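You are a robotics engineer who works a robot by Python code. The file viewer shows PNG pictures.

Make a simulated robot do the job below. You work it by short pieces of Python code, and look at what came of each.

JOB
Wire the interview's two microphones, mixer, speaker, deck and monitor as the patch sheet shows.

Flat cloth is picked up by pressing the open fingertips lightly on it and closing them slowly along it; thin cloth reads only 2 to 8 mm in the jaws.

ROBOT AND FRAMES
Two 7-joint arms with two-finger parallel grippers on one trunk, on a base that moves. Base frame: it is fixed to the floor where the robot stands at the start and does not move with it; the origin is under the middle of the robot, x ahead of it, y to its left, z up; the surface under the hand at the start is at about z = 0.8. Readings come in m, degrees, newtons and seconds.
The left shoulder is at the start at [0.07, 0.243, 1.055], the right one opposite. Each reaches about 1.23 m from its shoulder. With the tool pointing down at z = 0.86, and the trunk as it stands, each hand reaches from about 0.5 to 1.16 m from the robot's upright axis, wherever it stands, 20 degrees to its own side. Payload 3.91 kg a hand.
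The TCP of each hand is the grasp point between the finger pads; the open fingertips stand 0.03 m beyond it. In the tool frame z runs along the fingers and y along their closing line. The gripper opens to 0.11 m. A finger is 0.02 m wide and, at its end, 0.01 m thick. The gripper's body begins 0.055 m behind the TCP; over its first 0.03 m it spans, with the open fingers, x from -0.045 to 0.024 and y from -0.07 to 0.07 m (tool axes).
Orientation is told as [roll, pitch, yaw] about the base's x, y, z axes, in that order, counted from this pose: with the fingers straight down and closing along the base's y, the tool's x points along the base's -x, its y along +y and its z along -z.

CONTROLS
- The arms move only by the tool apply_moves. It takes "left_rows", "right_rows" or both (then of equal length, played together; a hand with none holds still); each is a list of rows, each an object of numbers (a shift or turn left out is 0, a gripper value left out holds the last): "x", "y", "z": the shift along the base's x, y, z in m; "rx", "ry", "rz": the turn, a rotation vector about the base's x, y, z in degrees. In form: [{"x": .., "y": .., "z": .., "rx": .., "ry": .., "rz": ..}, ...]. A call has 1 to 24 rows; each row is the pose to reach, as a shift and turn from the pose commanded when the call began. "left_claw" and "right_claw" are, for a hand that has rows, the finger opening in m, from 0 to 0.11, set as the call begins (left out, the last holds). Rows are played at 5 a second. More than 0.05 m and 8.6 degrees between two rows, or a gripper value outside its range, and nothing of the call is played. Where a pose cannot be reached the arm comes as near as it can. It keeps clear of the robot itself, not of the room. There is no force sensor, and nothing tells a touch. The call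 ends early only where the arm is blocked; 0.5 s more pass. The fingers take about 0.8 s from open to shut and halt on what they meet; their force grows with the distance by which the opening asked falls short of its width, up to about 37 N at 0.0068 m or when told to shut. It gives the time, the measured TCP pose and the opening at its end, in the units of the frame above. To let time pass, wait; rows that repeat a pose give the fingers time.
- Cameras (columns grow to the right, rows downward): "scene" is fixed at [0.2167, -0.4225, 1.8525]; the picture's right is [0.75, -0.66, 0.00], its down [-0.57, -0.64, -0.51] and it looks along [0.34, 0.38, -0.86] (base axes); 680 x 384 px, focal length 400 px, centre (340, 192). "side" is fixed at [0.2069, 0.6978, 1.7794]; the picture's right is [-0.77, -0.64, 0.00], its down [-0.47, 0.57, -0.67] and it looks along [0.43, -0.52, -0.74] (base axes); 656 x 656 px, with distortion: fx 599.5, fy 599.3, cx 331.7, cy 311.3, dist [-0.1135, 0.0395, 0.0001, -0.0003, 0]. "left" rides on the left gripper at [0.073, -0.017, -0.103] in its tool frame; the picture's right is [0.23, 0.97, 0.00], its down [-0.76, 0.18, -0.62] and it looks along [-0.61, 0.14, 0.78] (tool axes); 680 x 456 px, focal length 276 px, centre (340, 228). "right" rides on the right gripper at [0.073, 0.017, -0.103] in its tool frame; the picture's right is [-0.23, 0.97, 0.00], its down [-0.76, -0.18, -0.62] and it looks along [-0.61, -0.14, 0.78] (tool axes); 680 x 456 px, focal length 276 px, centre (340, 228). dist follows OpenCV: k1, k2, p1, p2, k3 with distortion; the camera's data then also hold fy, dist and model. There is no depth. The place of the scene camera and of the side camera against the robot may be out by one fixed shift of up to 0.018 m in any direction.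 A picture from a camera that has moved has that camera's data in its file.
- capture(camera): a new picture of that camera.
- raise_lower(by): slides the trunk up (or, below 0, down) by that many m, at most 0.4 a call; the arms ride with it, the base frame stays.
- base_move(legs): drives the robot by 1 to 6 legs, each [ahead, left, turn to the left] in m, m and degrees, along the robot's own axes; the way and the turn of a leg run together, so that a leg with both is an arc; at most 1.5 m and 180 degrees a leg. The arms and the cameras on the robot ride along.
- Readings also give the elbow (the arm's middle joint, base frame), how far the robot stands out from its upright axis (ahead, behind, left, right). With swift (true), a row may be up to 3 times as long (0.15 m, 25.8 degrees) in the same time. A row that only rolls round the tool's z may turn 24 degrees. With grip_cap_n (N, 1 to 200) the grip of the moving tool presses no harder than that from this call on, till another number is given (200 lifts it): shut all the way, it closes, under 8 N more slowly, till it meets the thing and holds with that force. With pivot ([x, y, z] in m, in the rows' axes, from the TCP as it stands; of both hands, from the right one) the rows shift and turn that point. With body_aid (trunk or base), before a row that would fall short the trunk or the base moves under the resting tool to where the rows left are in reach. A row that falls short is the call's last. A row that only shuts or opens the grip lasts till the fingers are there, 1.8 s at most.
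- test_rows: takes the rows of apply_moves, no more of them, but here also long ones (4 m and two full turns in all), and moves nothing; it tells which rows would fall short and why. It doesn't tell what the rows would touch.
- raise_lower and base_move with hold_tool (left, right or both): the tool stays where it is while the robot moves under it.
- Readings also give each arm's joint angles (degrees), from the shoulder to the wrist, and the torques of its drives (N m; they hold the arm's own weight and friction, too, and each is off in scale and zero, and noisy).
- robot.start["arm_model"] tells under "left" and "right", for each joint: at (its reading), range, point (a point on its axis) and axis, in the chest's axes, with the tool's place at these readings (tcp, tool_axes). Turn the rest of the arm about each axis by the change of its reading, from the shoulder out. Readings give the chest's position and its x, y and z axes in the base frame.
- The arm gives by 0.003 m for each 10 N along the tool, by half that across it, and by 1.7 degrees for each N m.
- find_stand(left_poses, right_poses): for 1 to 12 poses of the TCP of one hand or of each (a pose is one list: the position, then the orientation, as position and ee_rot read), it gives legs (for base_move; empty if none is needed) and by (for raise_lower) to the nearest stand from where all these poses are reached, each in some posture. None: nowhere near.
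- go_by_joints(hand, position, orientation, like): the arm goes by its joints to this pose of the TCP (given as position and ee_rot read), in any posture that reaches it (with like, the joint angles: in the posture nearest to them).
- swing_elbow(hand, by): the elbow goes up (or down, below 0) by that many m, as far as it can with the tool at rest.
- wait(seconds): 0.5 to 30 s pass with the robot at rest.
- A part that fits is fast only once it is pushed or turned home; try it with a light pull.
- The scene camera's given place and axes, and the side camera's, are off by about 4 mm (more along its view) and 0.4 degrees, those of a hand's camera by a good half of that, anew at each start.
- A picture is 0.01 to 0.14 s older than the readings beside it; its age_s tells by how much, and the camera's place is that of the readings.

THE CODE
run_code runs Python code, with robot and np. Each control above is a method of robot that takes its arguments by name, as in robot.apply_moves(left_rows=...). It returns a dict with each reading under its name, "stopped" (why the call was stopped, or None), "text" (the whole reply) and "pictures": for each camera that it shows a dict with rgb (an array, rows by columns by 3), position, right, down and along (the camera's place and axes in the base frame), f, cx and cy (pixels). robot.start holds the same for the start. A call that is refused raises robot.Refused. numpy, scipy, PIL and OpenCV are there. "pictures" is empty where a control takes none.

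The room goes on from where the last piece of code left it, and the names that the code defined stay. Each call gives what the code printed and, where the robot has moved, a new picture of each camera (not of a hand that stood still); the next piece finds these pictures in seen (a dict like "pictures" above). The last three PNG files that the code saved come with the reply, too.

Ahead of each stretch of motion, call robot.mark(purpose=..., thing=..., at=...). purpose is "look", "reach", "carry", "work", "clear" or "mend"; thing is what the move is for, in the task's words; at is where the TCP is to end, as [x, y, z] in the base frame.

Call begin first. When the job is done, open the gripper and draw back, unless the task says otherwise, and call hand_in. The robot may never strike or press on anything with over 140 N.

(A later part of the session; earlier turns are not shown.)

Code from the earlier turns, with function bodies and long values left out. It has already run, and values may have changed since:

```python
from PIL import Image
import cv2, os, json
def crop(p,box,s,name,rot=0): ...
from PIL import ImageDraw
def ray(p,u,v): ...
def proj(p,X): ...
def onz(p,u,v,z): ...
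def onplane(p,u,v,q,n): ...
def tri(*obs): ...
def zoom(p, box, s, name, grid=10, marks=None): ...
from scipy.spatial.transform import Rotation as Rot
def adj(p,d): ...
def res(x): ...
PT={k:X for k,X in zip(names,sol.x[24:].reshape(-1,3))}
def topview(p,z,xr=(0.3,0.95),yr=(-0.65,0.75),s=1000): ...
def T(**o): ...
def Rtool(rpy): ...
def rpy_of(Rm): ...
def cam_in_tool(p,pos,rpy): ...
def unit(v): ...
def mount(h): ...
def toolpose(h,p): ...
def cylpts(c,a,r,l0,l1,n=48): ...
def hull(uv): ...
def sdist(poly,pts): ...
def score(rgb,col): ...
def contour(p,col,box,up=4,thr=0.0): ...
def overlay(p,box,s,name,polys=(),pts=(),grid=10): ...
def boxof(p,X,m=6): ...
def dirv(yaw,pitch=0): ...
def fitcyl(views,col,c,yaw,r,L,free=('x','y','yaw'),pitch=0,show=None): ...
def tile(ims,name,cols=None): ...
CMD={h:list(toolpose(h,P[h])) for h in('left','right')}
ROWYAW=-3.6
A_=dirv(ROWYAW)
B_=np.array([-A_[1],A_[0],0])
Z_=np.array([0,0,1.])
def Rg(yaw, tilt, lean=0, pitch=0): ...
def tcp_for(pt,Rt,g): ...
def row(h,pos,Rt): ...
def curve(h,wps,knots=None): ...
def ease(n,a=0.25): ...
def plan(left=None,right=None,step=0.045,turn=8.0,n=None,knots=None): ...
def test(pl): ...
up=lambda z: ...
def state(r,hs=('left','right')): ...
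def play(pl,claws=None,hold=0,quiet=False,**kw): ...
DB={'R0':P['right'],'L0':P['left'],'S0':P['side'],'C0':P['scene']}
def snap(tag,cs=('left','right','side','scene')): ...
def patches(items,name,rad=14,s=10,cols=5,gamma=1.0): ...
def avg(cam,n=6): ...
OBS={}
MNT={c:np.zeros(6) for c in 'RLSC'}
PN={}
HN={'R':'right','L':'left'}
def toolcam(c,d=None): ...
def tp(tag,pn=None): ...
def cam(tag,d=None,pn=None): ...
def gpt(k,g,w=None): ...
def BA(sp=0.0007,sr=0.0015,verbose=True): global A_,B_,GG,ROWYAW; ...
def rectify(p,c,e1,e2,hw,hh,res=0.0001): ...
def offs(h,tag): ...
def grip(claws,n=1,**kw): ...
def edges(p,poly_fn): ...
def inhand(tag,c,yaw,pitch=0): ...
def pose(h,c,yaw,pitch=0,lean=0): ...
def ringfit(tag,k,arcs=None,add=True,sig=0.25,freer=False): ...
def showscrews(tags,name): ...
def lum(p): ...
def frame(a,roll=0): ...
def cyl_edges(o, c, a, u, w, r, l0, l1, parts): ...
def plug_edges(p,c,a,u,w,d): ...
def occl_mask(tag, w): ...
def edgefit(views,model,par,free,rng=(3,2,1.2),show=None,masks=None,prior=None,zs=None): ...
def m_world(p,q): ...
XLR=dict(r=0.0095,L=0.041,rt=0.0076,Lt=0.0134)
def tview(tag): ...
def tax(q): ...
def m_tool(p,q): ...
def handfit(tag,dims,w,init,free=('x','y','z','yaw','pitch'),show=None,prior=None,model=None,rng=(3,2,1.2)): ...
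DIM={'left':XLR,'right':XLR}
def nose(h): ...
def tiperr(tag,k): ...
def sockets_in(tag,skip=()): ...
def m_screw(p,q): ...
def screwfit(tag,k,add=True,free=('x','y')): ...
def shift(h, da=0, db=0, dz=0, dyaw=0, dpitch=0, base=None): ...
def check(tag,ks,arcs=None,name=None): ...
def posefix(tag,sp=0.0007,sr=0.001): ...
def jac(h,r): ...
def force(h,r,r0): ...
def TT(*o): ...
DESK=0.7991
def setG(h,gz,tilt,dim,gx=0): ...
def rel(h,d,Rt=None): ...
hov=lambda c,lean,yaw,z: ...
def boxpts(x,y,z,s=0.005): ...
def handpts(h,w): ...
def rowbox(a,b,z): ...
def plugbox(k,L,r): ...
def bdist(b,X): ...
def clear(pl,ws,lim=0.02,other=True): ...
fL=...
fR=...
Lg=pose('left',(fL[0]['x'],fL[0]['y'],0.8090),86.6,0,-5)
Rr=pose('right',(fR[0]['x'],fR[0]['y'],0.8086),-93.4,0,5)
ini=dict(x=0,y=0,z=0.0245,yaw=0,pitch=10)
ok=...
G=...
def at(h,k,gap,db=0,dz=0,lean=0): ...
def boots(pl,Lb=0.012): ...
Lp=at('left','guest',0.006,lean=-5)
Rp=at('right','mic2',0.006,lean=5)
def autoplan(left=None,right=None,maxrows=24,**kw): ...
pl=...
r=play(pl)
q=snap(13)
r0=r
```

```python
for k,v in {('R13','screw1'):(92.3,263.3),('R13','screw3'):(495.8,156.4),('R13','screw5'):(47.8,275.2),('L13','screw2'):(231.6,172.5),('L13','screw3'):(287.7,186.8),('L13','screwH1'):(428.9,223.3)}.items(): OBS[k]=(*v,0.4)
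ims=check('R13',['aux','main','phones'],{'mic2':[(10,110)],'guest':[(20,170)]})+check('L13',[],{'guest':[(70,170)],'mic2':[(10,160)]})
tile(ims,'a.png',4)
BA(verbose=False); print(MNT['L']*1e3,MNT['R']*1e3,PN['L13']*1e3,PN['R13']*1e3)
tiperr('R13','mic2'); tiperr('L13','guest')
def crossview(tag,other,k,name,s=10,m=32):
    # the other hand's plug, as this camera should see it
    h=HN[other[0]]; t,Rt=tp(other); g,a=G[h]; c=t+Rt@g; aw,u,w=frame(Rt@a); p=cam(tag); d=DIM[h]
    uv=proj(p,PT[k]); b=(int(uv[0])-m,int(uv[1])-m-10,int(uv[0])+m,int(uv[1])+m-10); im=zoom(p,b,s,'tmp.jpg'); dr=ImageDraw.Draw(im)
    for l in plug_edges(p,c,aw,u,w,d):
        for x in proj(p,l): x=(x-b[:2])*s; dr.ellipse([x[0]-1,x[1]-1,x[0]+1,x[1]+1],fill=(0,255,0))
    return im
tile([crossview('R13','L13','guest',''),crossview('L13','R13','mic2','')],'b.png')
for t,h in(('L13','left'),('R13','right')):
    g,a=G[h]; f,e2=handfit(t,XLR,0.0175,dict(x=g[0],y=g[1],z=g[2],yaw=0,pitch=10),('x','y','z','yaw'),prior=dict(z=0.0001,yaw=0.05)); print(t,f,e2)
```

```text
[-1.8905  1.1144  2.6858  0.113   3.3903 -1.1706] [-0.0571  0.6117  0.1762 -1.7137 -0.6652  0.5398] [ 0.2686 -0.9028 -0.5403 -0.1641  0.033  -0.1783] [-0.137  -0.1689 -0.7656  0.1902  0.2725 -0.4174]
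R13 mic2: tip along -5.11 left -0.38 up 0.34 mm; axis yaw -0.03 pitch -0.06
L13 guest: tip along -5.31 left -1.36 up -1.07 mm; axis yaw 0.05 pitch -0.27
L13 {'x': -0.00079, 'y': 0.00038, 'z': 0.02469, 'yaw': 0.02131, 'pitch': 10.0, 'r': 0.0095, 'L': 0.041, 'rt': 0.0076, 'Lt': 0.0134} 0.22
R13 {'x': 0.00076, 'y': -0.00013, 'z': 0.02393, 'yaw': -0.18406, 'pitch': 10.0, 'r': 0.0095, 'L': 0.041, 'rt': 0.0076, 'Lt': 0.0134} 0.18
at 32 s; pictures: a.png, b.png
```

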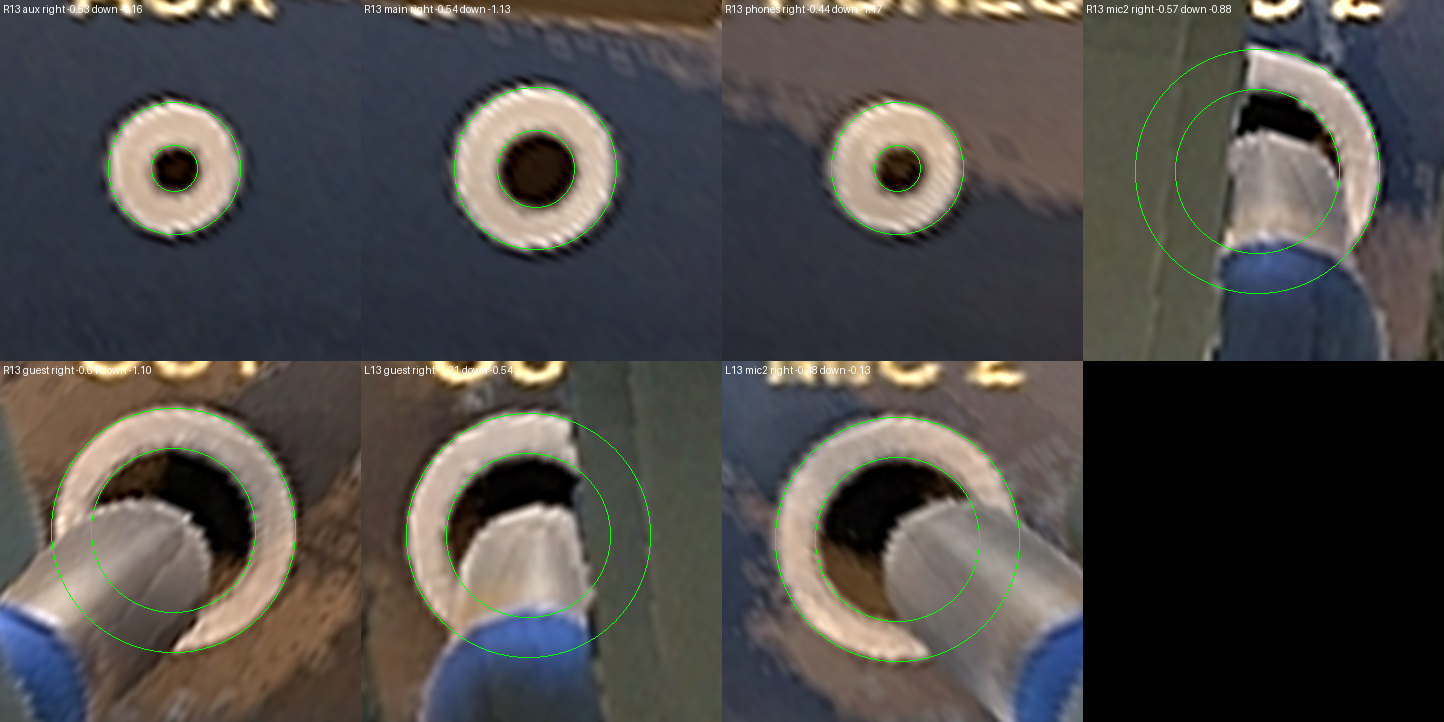

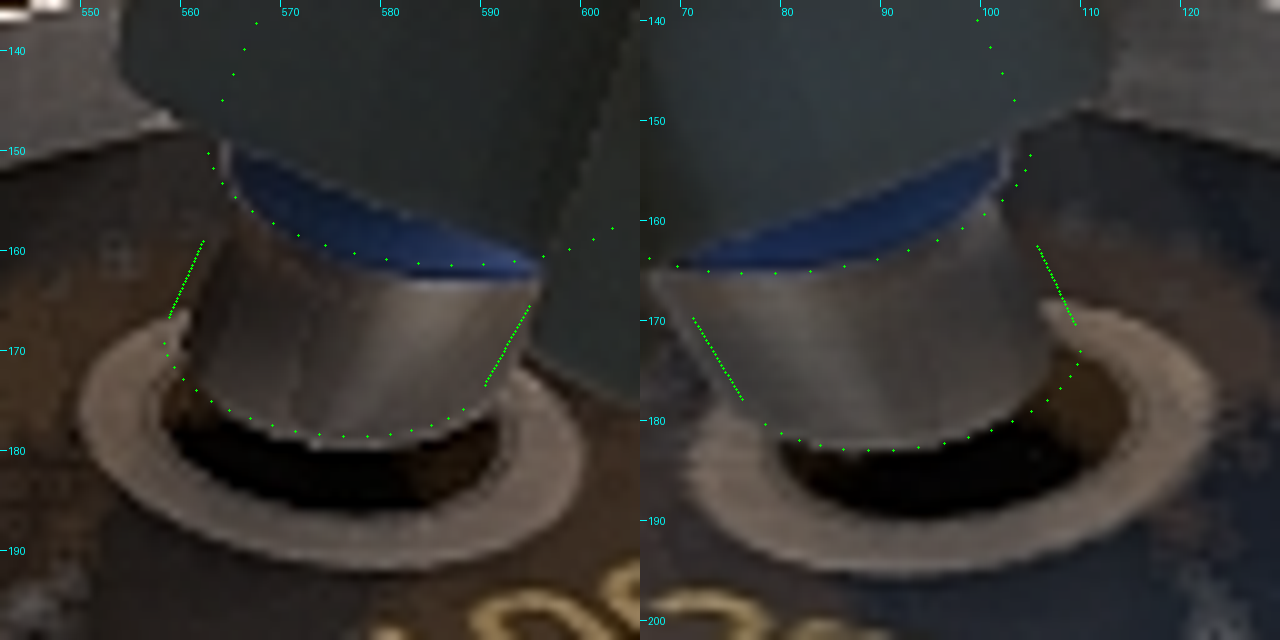

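```python
def finger_mask(tag,other,w):
    p=cam(tag); t,Rt=tp(other); s=np.sign((p['position']-t)@Rt[:,1]); m=np.zeros(p['rgb'].shape[:2],np.uint8)
    for th,z in((0.0105,(0.0,0.0305)),(0.017,(-0.055,0.004))):
        pts=np.array([[x,y,zz] for x in(-0.0108,0.0108) for y in(s*(w/2),s*(w/2+th+0.001)) for zz in z])
        cv2.fillConvexPoly(m,np.round(hull(proj(p,t+pts@Rt.T))-0.5).astype(np.int32),1)
    return cv2.dilate(m,np.ones((3,3),np.uint8))>0
def stereo(tag,other,k,w,model=None,show=None,free=('x','y','z','pitch'),prior=dict(pitch=0.5),rng=(3,2,1.2),update=False):
    h=HN[tag[0]]; t,Rt=tp(tag); g,a=G[h]; c=t+Rt@g; aw=Rt@a
    par=dict(x=c[0],y=c[1],z=c[2],yaw=np.degrees(np.arctan2(aw[1],aw[0])),pitch=np.degrees(np.arcsin(aw[2])),**DIM[h])
    f,e=edgefit([cam(tag),cam(other)],model or m_world,par,free,masks=[occl_mask(tag,w),finger_mask(other,tag,w)|occl_mask(other,0.018)],prior=prior,show=show,rng=rng)
    c2=np.array([f['x'],f['y'],f['z']]); a2=dirv(f['yaw'],f['pitch']); d=c2+a2*nose(h)-PT[k]
    print(f"{tag}+{other} {k}: tip along {d@A_*1e3:.2f} left {d@B_*1e3:.2f} up {d[2]*1e3:.2f}; yaw {f['yaw']-ROWYAW:.2f} pitch {f['pitch']:.2f} res {e}; in hand {Rt.T@(c2-t)}")
    if update: G[h]=(Rt.T@(c2-t),Rt.T@a2)
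    return np.array([d@A_,d@B_,d[2]]),f
eL,f=stereo('L13','R13','guest',0.0175,show='a.png'); eR,f=stereo('R13','L13','mic2',0.0175,show='b.png')
```

```text
L13+R13 guest: tip along -5.15 left -1.17 up -0.01; yaw 0.05 pitch -0.38 res 0.21; in hand [-0.0001  0.0002  0.0236]
R13+L13 mic2: tip along -5.93 left -0.49 up 1.65; yaw -0.03 pitch 0.99 res 0.19; in hand [ 0.0008 -0.0001  0.0241]
at 32 s; pictures: a.png, b.png
```

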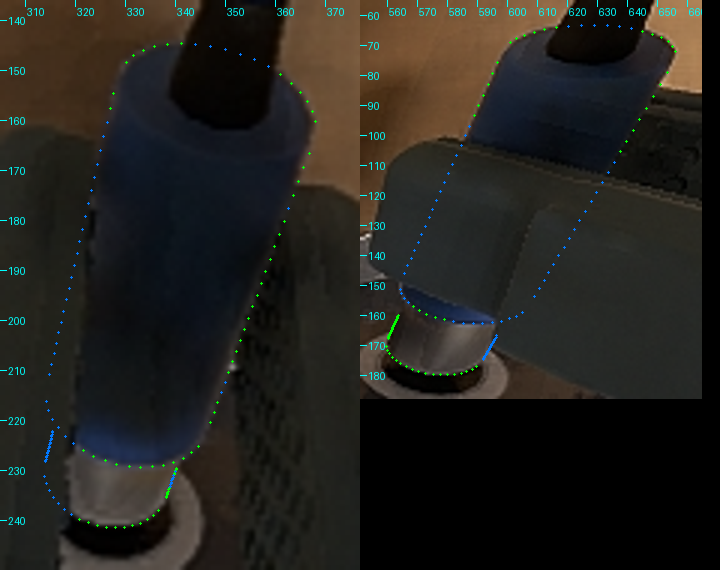

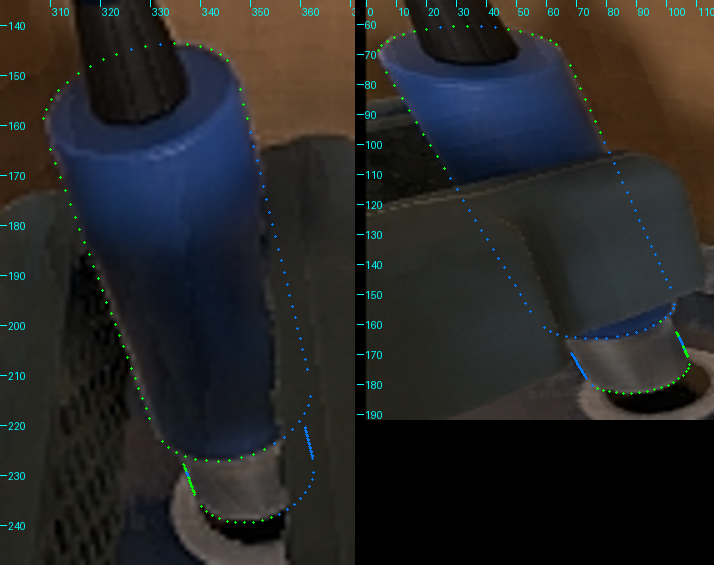

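```python
stereo('L13','R13','guest',0.0175,update=True); stereo('R13','L13','mic2',0.0175,update=True)
robot.mark(purpose='work',thing='blue cable into guest out and mixer mic 2',at=shift('left',0.0185)[0].tolist())
L_a=shift('left',0.002,0.00115,0.0,0,0.3); R_a=shift('right',0.0028,0.0005,-0.0015,0,-0.6)
pl={'left':[L_a]+[shift('left',d,base=L_a) for d in(0.0012,0.0035,0.0065,0.0095)],'right':[R_a]+[shift('right',d,base=R_a) for d in(0.0012,0.0035,0.0065,0.0095)]}
r=play(pl); q=snap(14,('left','right')); F=[force(h,r,r0) for h in('left','right')]; print(F)
ims=check('R14',['aux','main','phones'],{'mic2':[(10,110)],'guest':[(20,170)]})+check('L14',[],{'guest':[(70,170)],'mic2':[(10,160)]}); posefix('R14'); posefix('L14')
eR=tiperr('R14','mic2'); eL=tiperr('L14','guest')
tile(ims[3:],'a.png',4)
```

```text
L13+R13 guest: tip along -5.15 left -1.17 up -0.01; yaw 0.05 pitch -0.38 res 0.21; in hand [-0.0001  0.0002  0.0236]
R13+L13 mic2: tip along -5.93 left -0.49 up 1.65; yaw -0.03 pitch 0.99 res 0.19; in hand [ 0.0008 -0.0001  0.0241]
t 33.2 chest [0.0091, 0.0022, 1.0611] pics []
left: w=0.0175 elbow=[0.418, 0.6564, 1.0679] j=[91.5, 54.0, -93.3, 114.8, 83.6, -78.1, 58.3] tq=[43.8, -2.16, 21.18, 0.85, -0.92, 0.32, -0.45]
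right: w=0.0175 elbow=[0.581, -0.4136, 1.1249] j=[97.7, 22.2, -100.4, 105.3, -94.8, 75.5, -91.8] tq=[64.82, -1.08, 11.34, -4.42, -1.25, 0.07, 0.33]
left cam-tcp=[0.7362 0.2264 0.8558] err(mm)=[-3.9  -0.74  2.54] rot err=[0.   0.24 0.17]
right cam-tcp=[0.7286 0.0852 0.8559] err(mm)=[-2.5  -1.04  1.48] rot err=[-0.22 -0.04 -0.03]
[array([ 3. , -0.2,  2.6]), array([ 3.6,  2.1, -0.8])]
R14 pose fix [-0.85  1.38 -0.43  0.15  0.06  0.59] rms 0.24
L14 pose fix [-0.5  -0.48 -0.81  0.16  0.06 -0.15] rms 0.23
R14 mic2: tip along 3.35 left 0.11 up 0.25 mm; axis yaw -0.05 pitch 0.50
L14 guest: tip along 3.57 left 0.06 up -0.05 mm; axis yaw 0.11 pitch -0.05
at 33 s; pictures: scene, right, left, side, a.png
```

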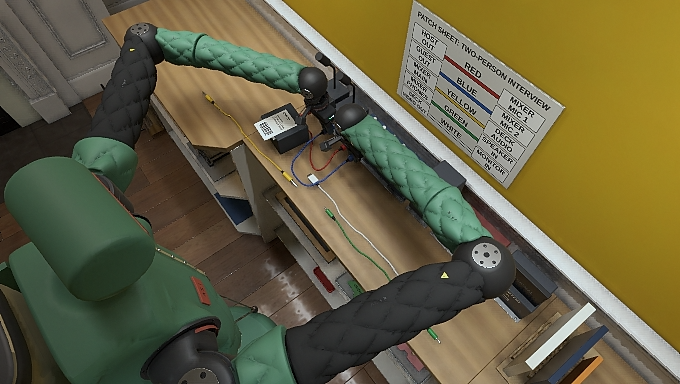

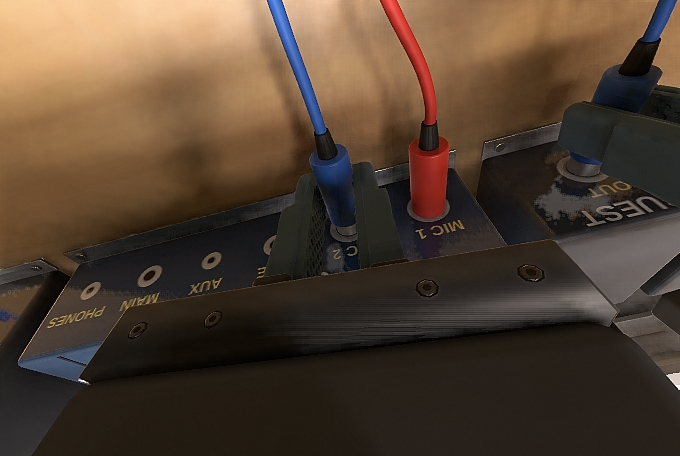

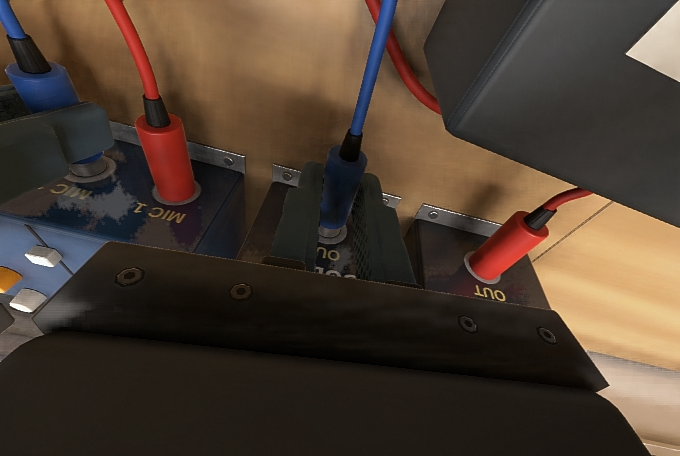

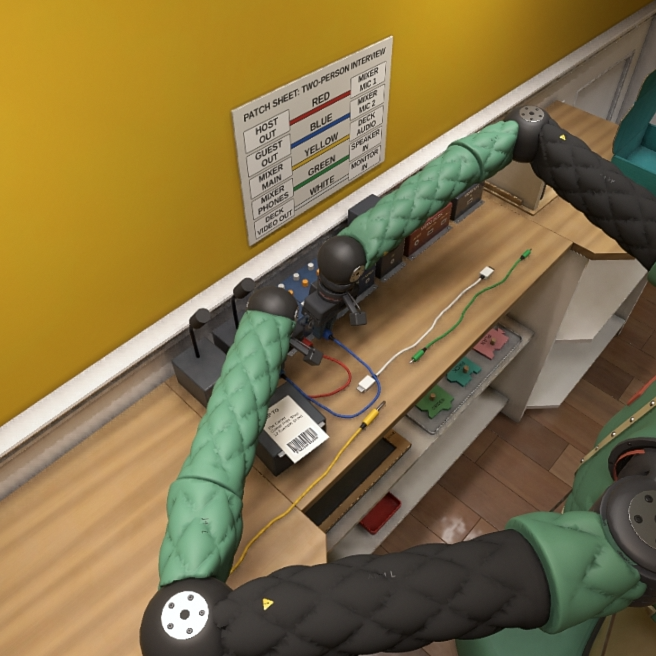

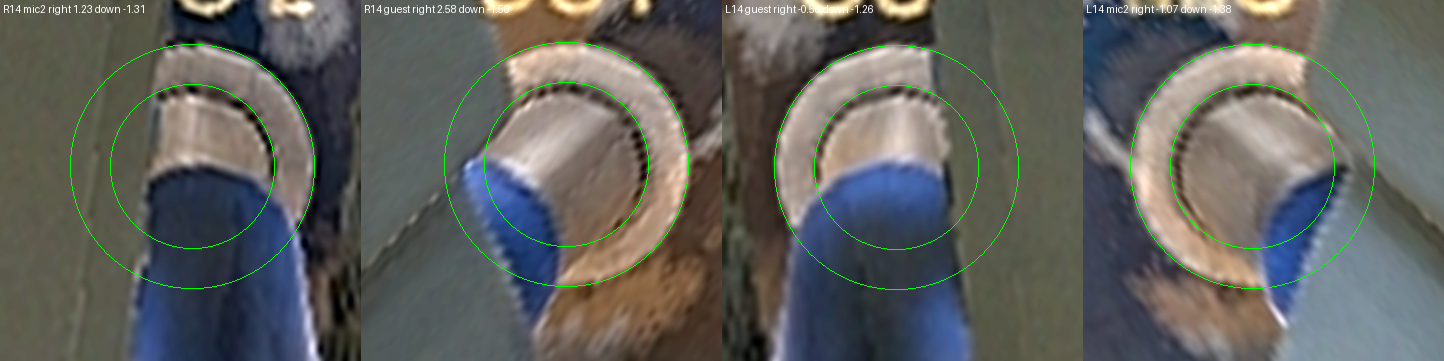

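```python
pl={'left':[shift('left',d) for d in(0.003,0.0075,0.012,0.0148)],'right':[shift('right',d) for d in(0.003,0.0075,0.012,0.0152)]}
r=play(pl,quiet=True); q=snap(15,('left','right')); print([force(h,r,r0) for h in('left','right')])
def m_none(*a): pass
check('R15',['aux','main','phones']); posefix('R15'); tiperr('R15','mic2'); tiperr('L15','guest')
im1=[zoom(q['right'],(305,195,375,250),6,'tmp.jpg'),zoom(q['left'],(300,195,370,250),6,'tmp.jpg'),zoom(q['right'],(545,125,615,180),6,'tmp.jpg'),zoom(q['left'],(50,125,120,180),6,'tmp.jpg')]
pl={'left':[shift('left',-0.005),shift('left',-0.0092)],'right':[shift('right',-0.005),shift('right',-0.0092)]}
r=play(pl,quiet=True); q=snap(16,('left','right')); print([force(h,r,r0) for h in('left','right')])
check('R16',['aux','main','phones']); posefix('R16'); tiperr('R16','mic2'); tiperr('L16','guest')
im1+=[zoom(q['right'],(305,195,375,250),6,'tmp.jpg'),zoom(q['left'],(300,195,370,250),6,'tmp.jpg'),zoom(q['right'],(545,125,615,180),6,'tmp.jpg'),zoom(q['left'],(50,125,120,180),6,'tmp.jpg')]
tile(im1,'a.png',4)
q=snap(16,('side','scene')); topview(cam('S16'),0.805,(0.45,0.85),(-0.5,0.3),1800).save('b.png'); topview(cam('C16'),0.805,(0.45,0.85),(-0.1,0.7),1800).save('c.png')
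```

```text
left cam-tcp=[0.7452 0.2259 0.8563] err(mm)=[-9.66 -0.33  3.05] rot err=[0.2  0.75 0.02]
right cam-tcp=[0.7377 0.0848 0.8554] err(mm)=[-8.55 -0.45  0.96] rot err=[-0.45  0.53  0.08]
[array([22.2, -1.9,  0.9]), array([20.1,  4.1,  0.3])]
R15 pose fix [ 0.03  0.99  0.08 -0.05  0.   -0.24] rms 0.3
R15 mic2: tip along 13.16 left -0.09 up -0.13 mm; axis yaw 0.02 pitch -0.05
L15 guest: tip along 12.84 left 0.57 up 0.92 mm; axis yaw -0.04 pitch -0.57
left cam-tcp=[0.7445 0.2253 0.8562] err(mm)=[-1.2  -1.44  2.92] rot err=[0.07 0.25 0.14]
right cam-tcp=[0.7374 0.0862 0.8553] err(mm)=[0.34 0.36 0.89] rot err=[-0.16  0.   -0.02]
[array([-0.3, -0.8,  1.1]), array([ 0.6, -0.9, -1.6])]
R16 pose fix [ 0.19 -0.38  0.15 -0.17 -0.01  0.24] rms 0.29
R16 mic2: tip along 13.23 left 0.01 up 0.22 mm; axis yaw -0.06 pitch 0.46
L16 guest: tip along 12.37 left 0.04 up 1.14 mm; axis yaw 0.08 pitch -0.06
at 35 s; pictures: scene, right, left, side, a.png, b.png, c.png
```

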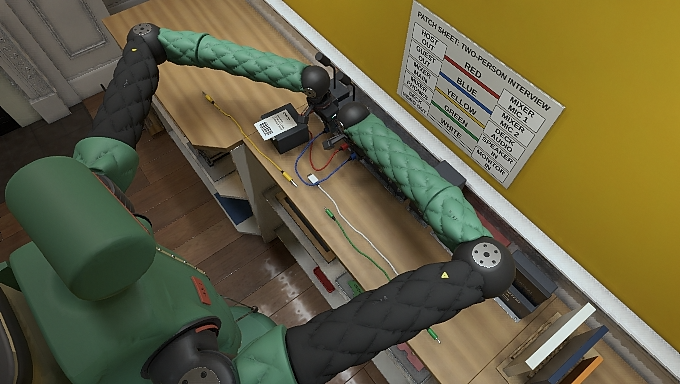

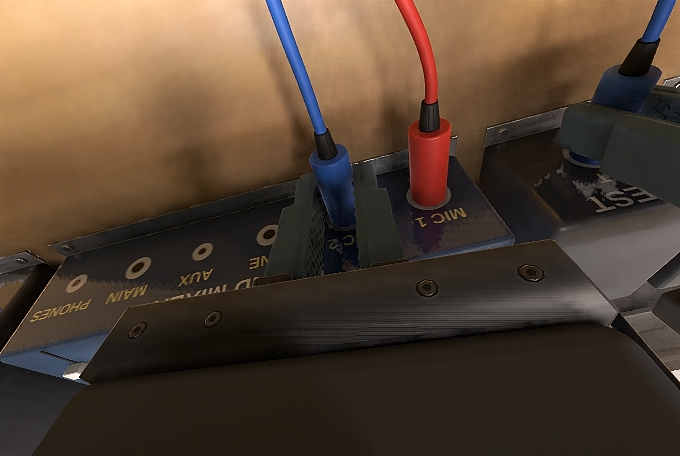

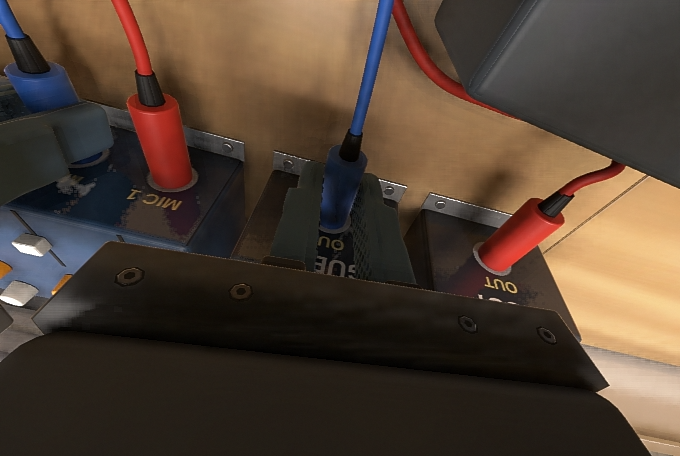

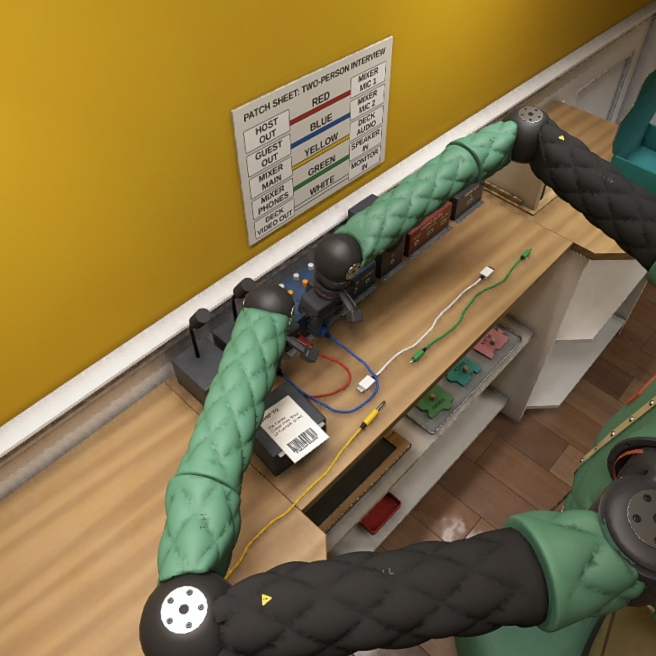

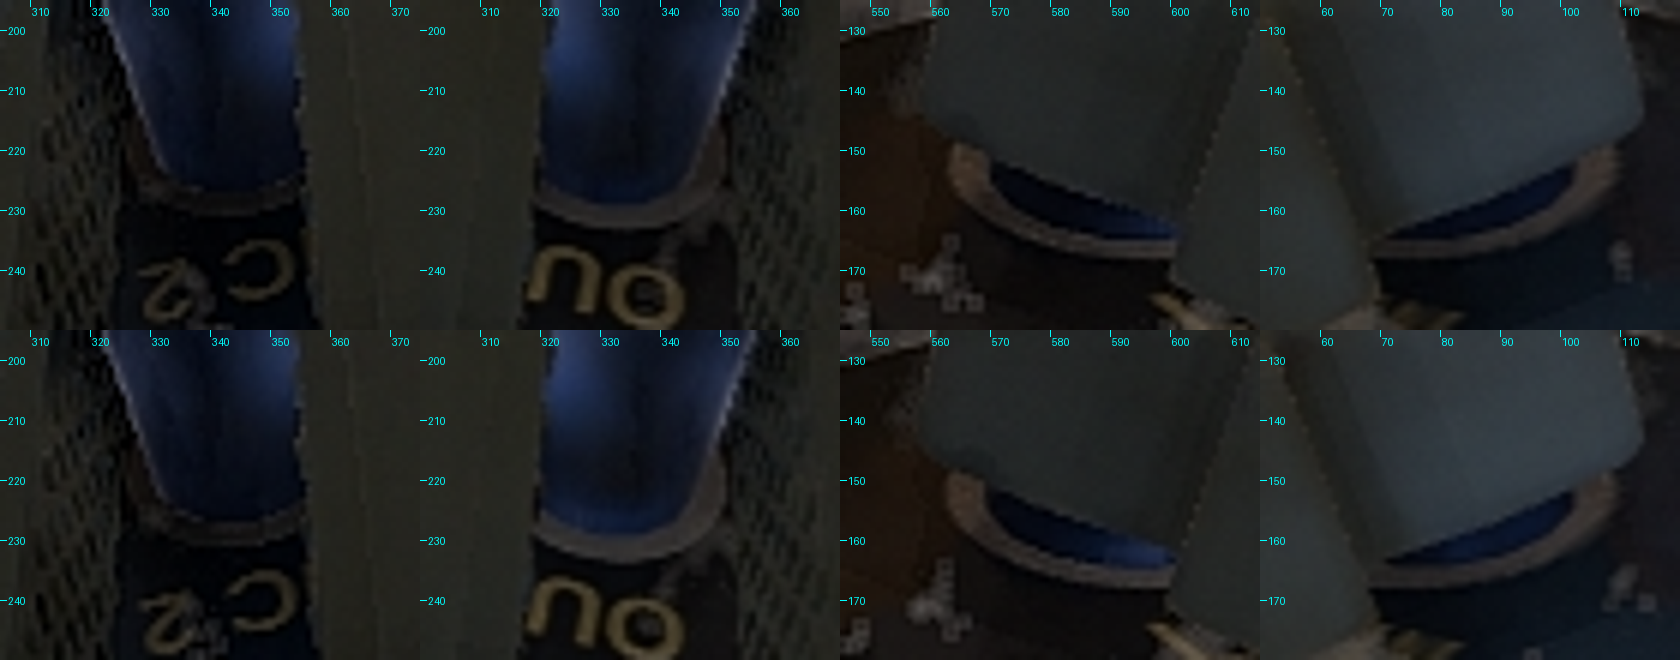

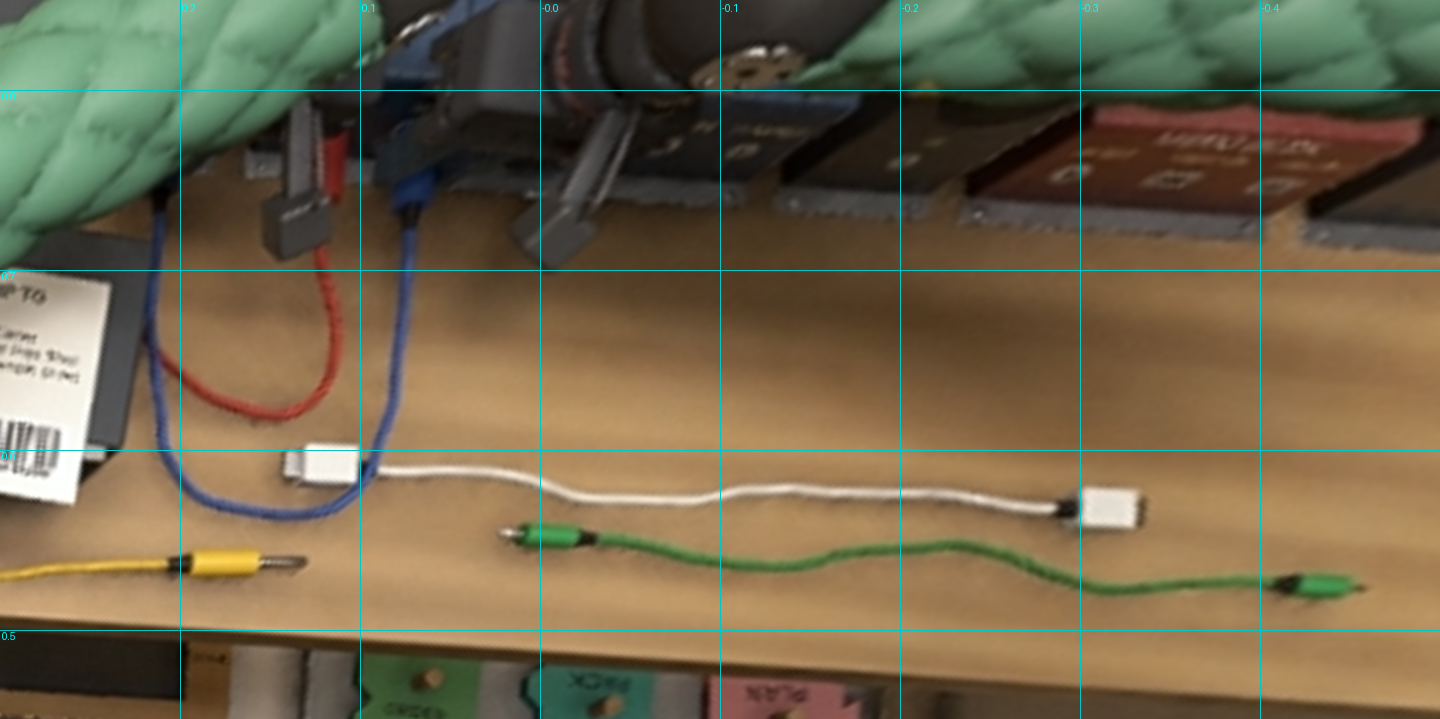

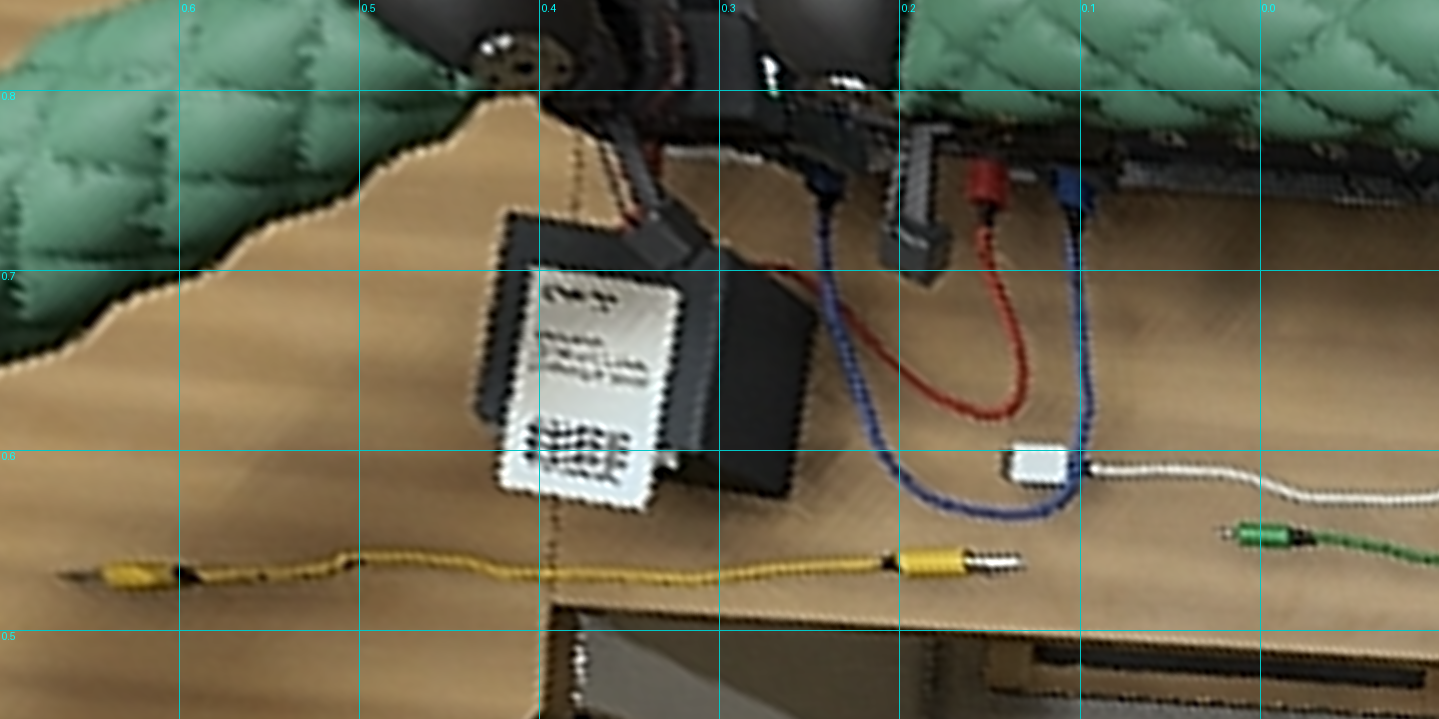

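```python
tile([zoom(DB['R2'],(90,185,190,260),8,'tmp.jpg'),zoom(DB['R1'],(120,120,220,200),8,'tmp.jpg')],'a.png')
ims=[]
for t,k in[('R11','vout'),('R12','monitor'),('R0','vin'),('R0','vout'),('R0','monitor'),('S10','vin'),('S10','vout'),('S10','monitor')]:
    im=Image.fromarray(rectify(cam(t),PT[k],-B_,-Z_,0.018,0.018)); d=ImageDraw.Draw(im); d.line([175,180,185,180],fill=(0,255,0)); d.line([180,175,180,185],fill=(0,255,0)); d.text((3,3),t+k); ims.append(im)
tile(ims,'b.png',4)
ims=[]
for t in('R0','S10','C10'):
    ims.append(Image.fromarray(rectify(cam(t),A_*0.755+B_*(-0.35)+Z_*0.84,-B_,-Z_,0.17,0.04,0.0002)))
tile(ims,'c.png',1)
```

```text
at 35 s; pictures: a.png, b.png, c.png
```

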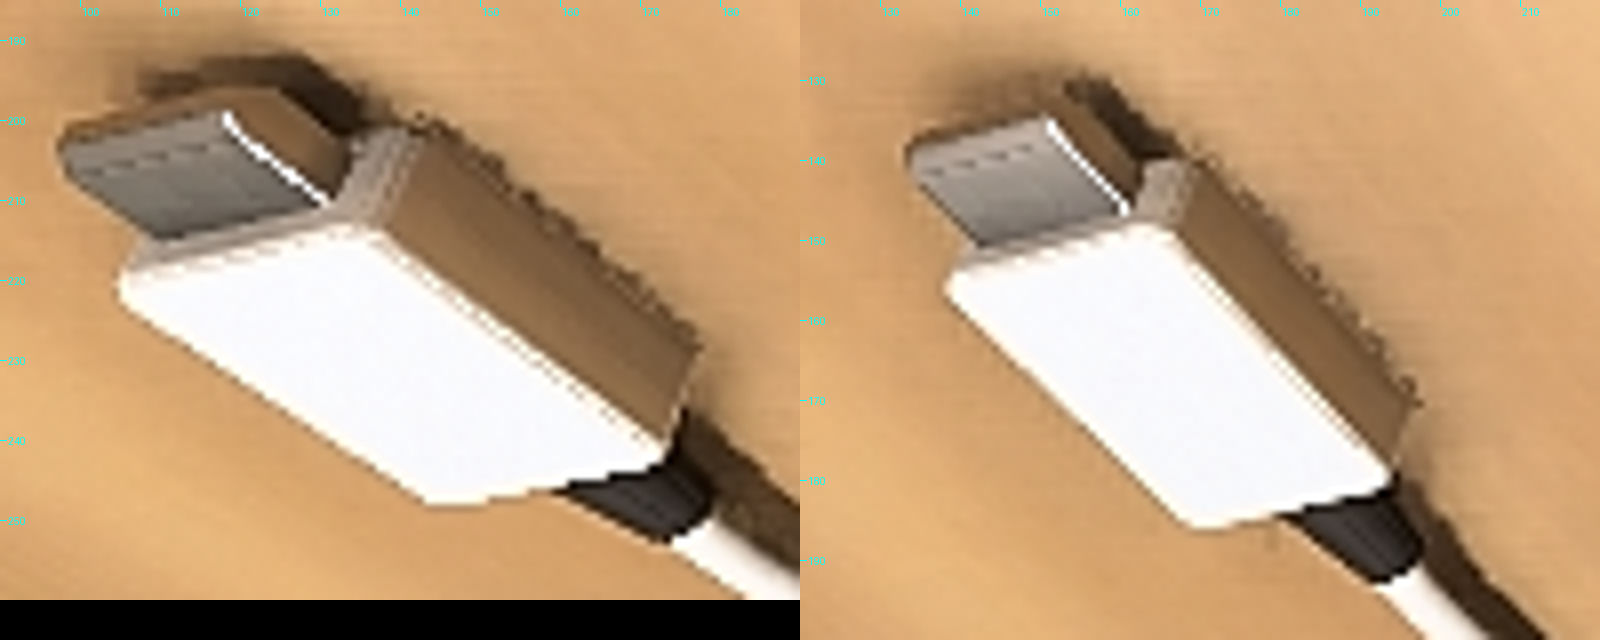

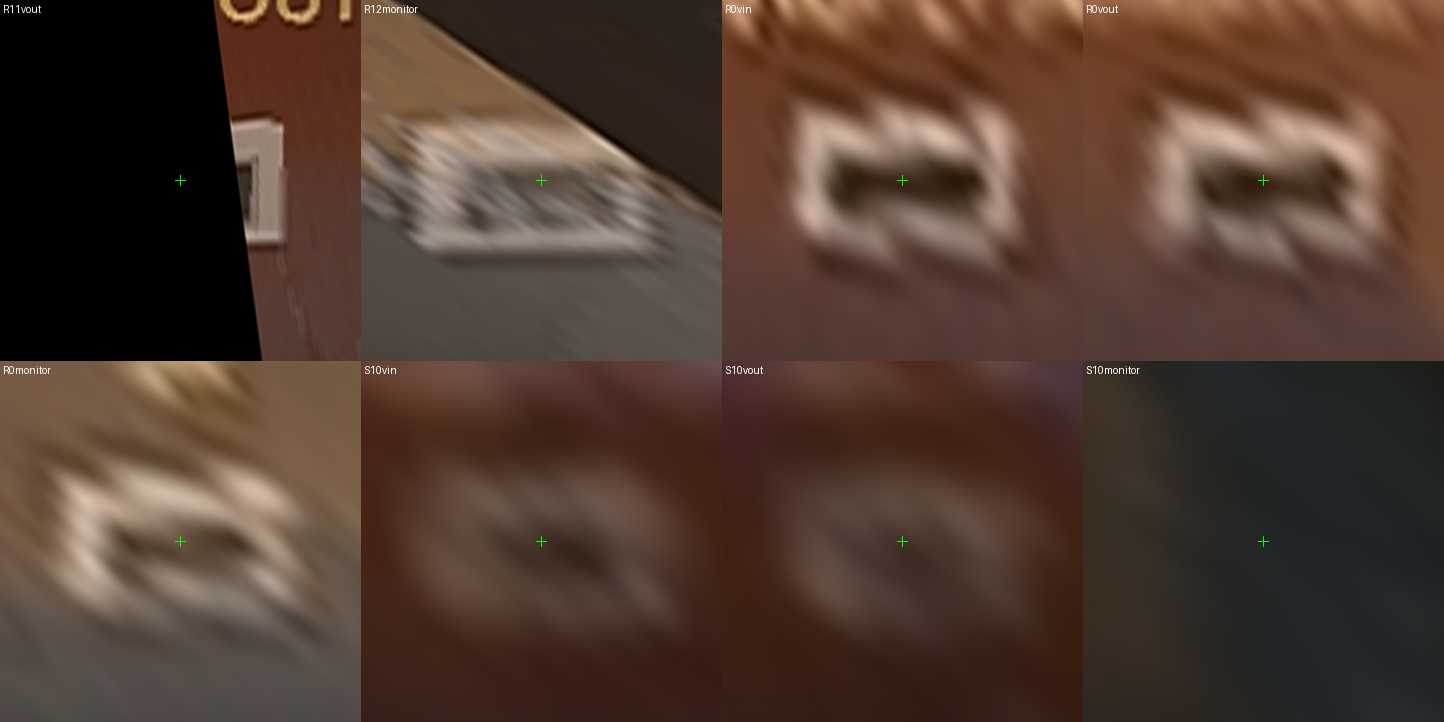

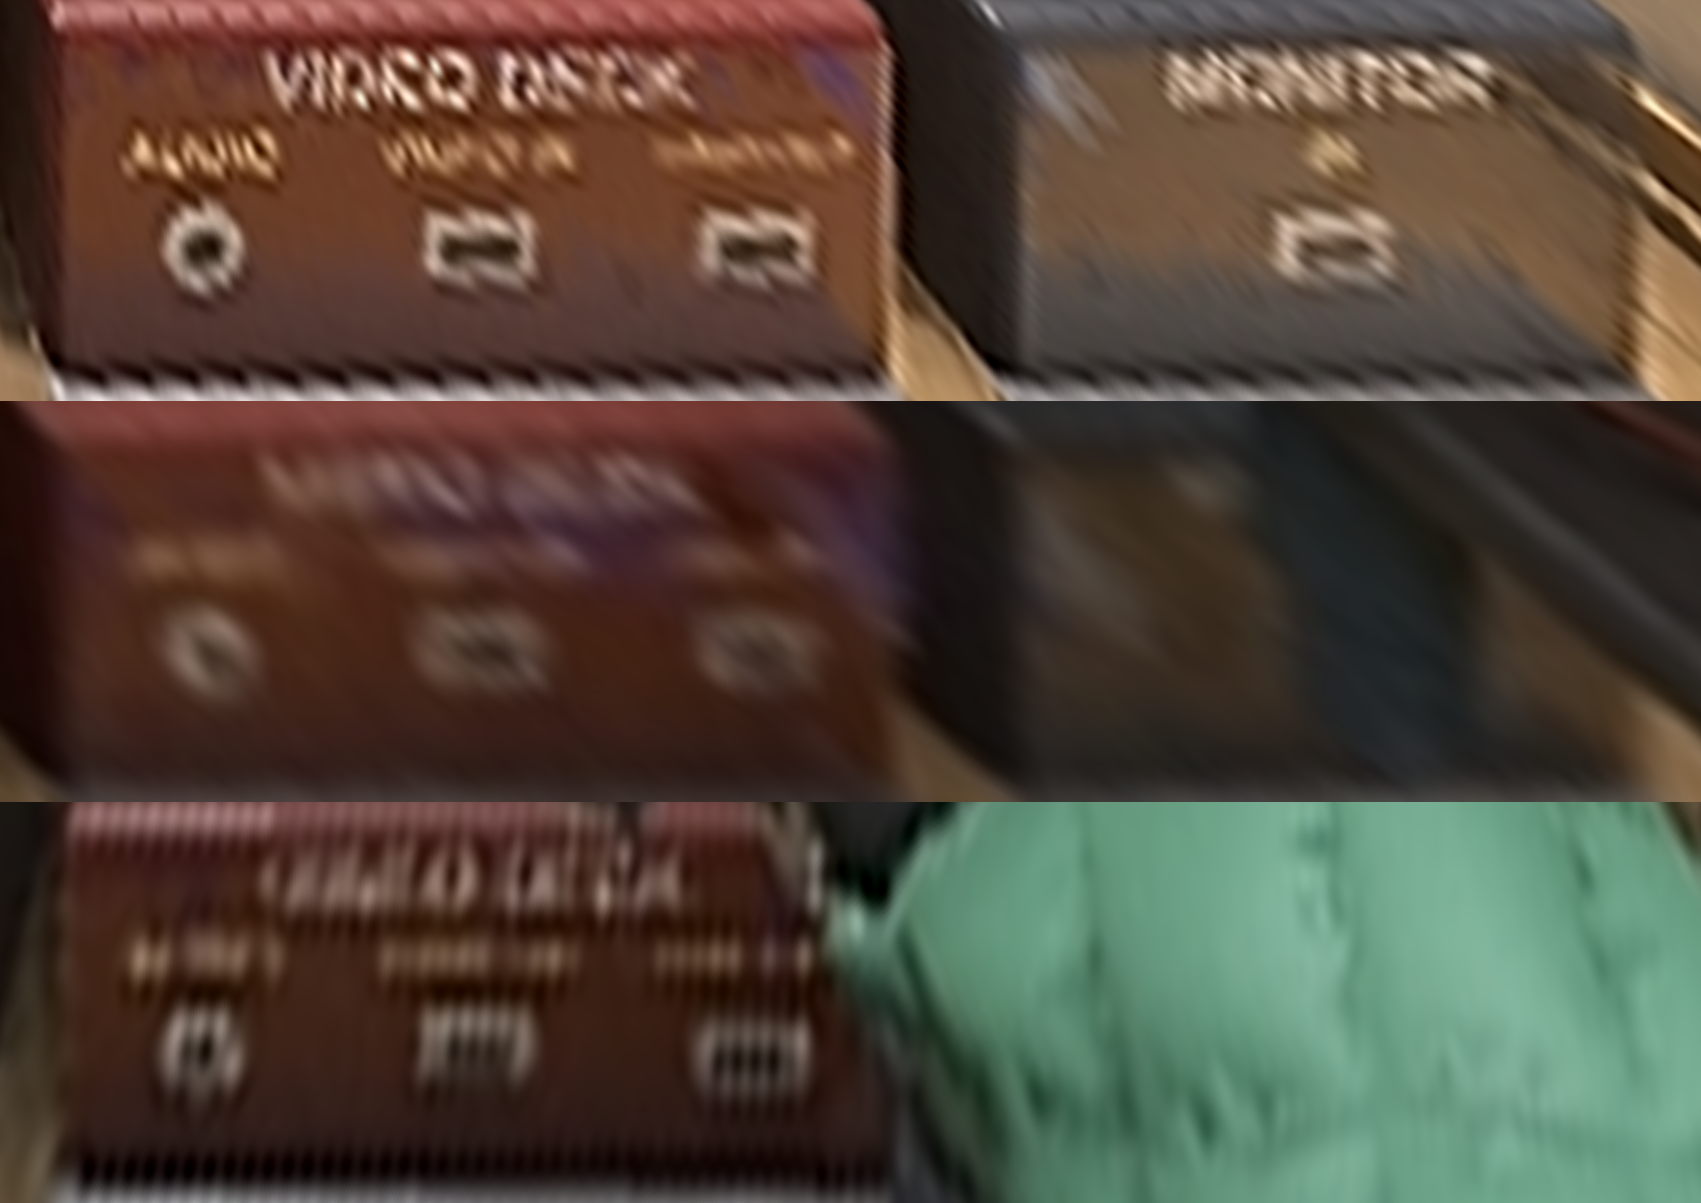

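```python
def box_edges(o,c,a,u,w,l0,l1,W,H,skip_rear=False,skip_front=False,t=(0.12,0.88),t0=None):
    P_=lambda l,y,z: c+a*l+u*y*W/2+w*z*H/2
    d=o-c; su=np.sign(d@u); out=[]; s=np.linspace(t[0],t[1],16)[:,None]; seg=lambda p,q: p+(q-p)*s
    la=l0 if t0 is None else l0+t0*(l1-l0)
    out+=[seg(P_(la,1,1),P_(l1,1,1)),seg(P_(la,-1,1),P_(l1,-1,1))]
    if not skip_front: out.append(seg(P_(l1,-1,1),P_(l1,1,1)))
    if not skip_rear: out.append(seg(P_(l0,-1,1),P_(l0,1,1)))
    if abs(d@u)>W/2+0.03:
        out.append(seg(P_(la,su,-1),P_(l1,su,-1)))
    return out
def hd_edges(p,c,a,u,w,d):
    o=p['position']; hl=d['L']/2; behind=(o-c)@a<hl
    return box_edges(o,c,a,u,w,-hl,hl,d['W'],d['H'])+box_edges(o,c,a,u,w,hl,hl+d['Lt'],d['Wt'],d['Ht'],skip_rear=True,t0=0.45 if behind else 0.1,t=(0.1,0.8))
def h_world(p,q):
    a,u,w=frame(dirv(q['yaw'],q['pitch']))
    if 'roll' in q: Rr=Rot.from_rotvec(a*np.radians(q['roll'])); u,w=Rr.apply(u),Rr.apply(w)
    return hd_edges(p,np.array([q['x'],q['y'],q['z']]),a,u,w,q)
for n_,a_,b_ in[('A',(138.1,155.6),(104.7,220.6)),('B',(165.6,147.5),(136.9,212.7)),('C',(194.4,180.6),(174,242.2)),('D',(170,186.2),(145,248.5))]: print(n_,TT(('R1',*a_),('R2',*b_)))
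HD=dict(L=0.030,W=0.021,H=0.011,Lt=0.010,Wt=0.014,Ht=0.0045)
fW=edgefit([cam('R1'),cam('R2')],h_world,dict(x=0.592,y=0.121,z=DESK+0.0055,yaw=86.3,pitch=0,**HD),('x','y','z','yaw','L','W','H','Lt','Wt','Ht'),rng=(4,3,2,1.2),show='a.png',zs=8); print(fW)
MINI=dict(r=0.006,L=0.028,rt=0.00175,Lt=0.012)
fG=edgefit([cam('L10'),cam('L11')],m_world,dict(x=0.551,y=-0.003,z=DESK+0.006,yaw=86.3,pitch=0,**MINI),('x','y','yaw','r','L','Lt'),rng=(5,4,3,2,1.2),show='b.png',zs=8); print(fG)
JACK=dict(r=0.0072,L=0.036,rt=0.0032,Lt=0.028)
fY=edgefit([cam('L0'),cam('L1'),cam('L2')],m_world,dict(x=0.529,y=0.621,z=DESK+0.007,yaw=86.3,pitch=0,**JACK),('x','y','yaw','r','L','Lt','rt'),rng=(5,4,3,2,1.2),show='c.png',zs=6); print(fY)
```

```text
A (array([0.5784, 0.1325, 0.8079]), [[0.2, 0.1], [-0.2, -0.1]])
B (array([0.6004, 0.1323, 0.8084]), [[0.3, 0.1], [-0.4, -0.1]])
C (array([0.5977, 0.102 , 0.8082]), [[0.1, 0.0], [-0.1, -0.0]])
D (array([0.579 , 0.1046, 0.81  ]), [[-0.2, -0.1], [0.2, 0.1]])
({'x': 0.58869, 'y': 0.11809, 'z': 0.80347, 'yaw': 88.03019, 'pitch': 0.0, 'L': 0.03066, 'W': 0.02207, 'H': 0.01069, 'Lt': 0.00884, 'Wt': 0.01442, 'Ht': 0.00444}, 0.16)
({'x': 0.54991, 'y': -0.00235, 'z': 0.8051, 'yaw': 84.65206, 'pitch': 0.0, 'r': 0.00696, 'L': 0.02858, 'rt': 0.00175, 'Lt': 0.01023}, 0.37)
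({'x': 0.52776, 'y': 0.61904, 'z': 0.8061, 'yaw': 90.31405, 'pitch': 0.0, 'r': 0.00775, 'L': 0.02853, 'rt': 0.00413, 'Lt': 0.02773}, 0.23)
at 35 s; pictures: a.png, b.png, c.png
```

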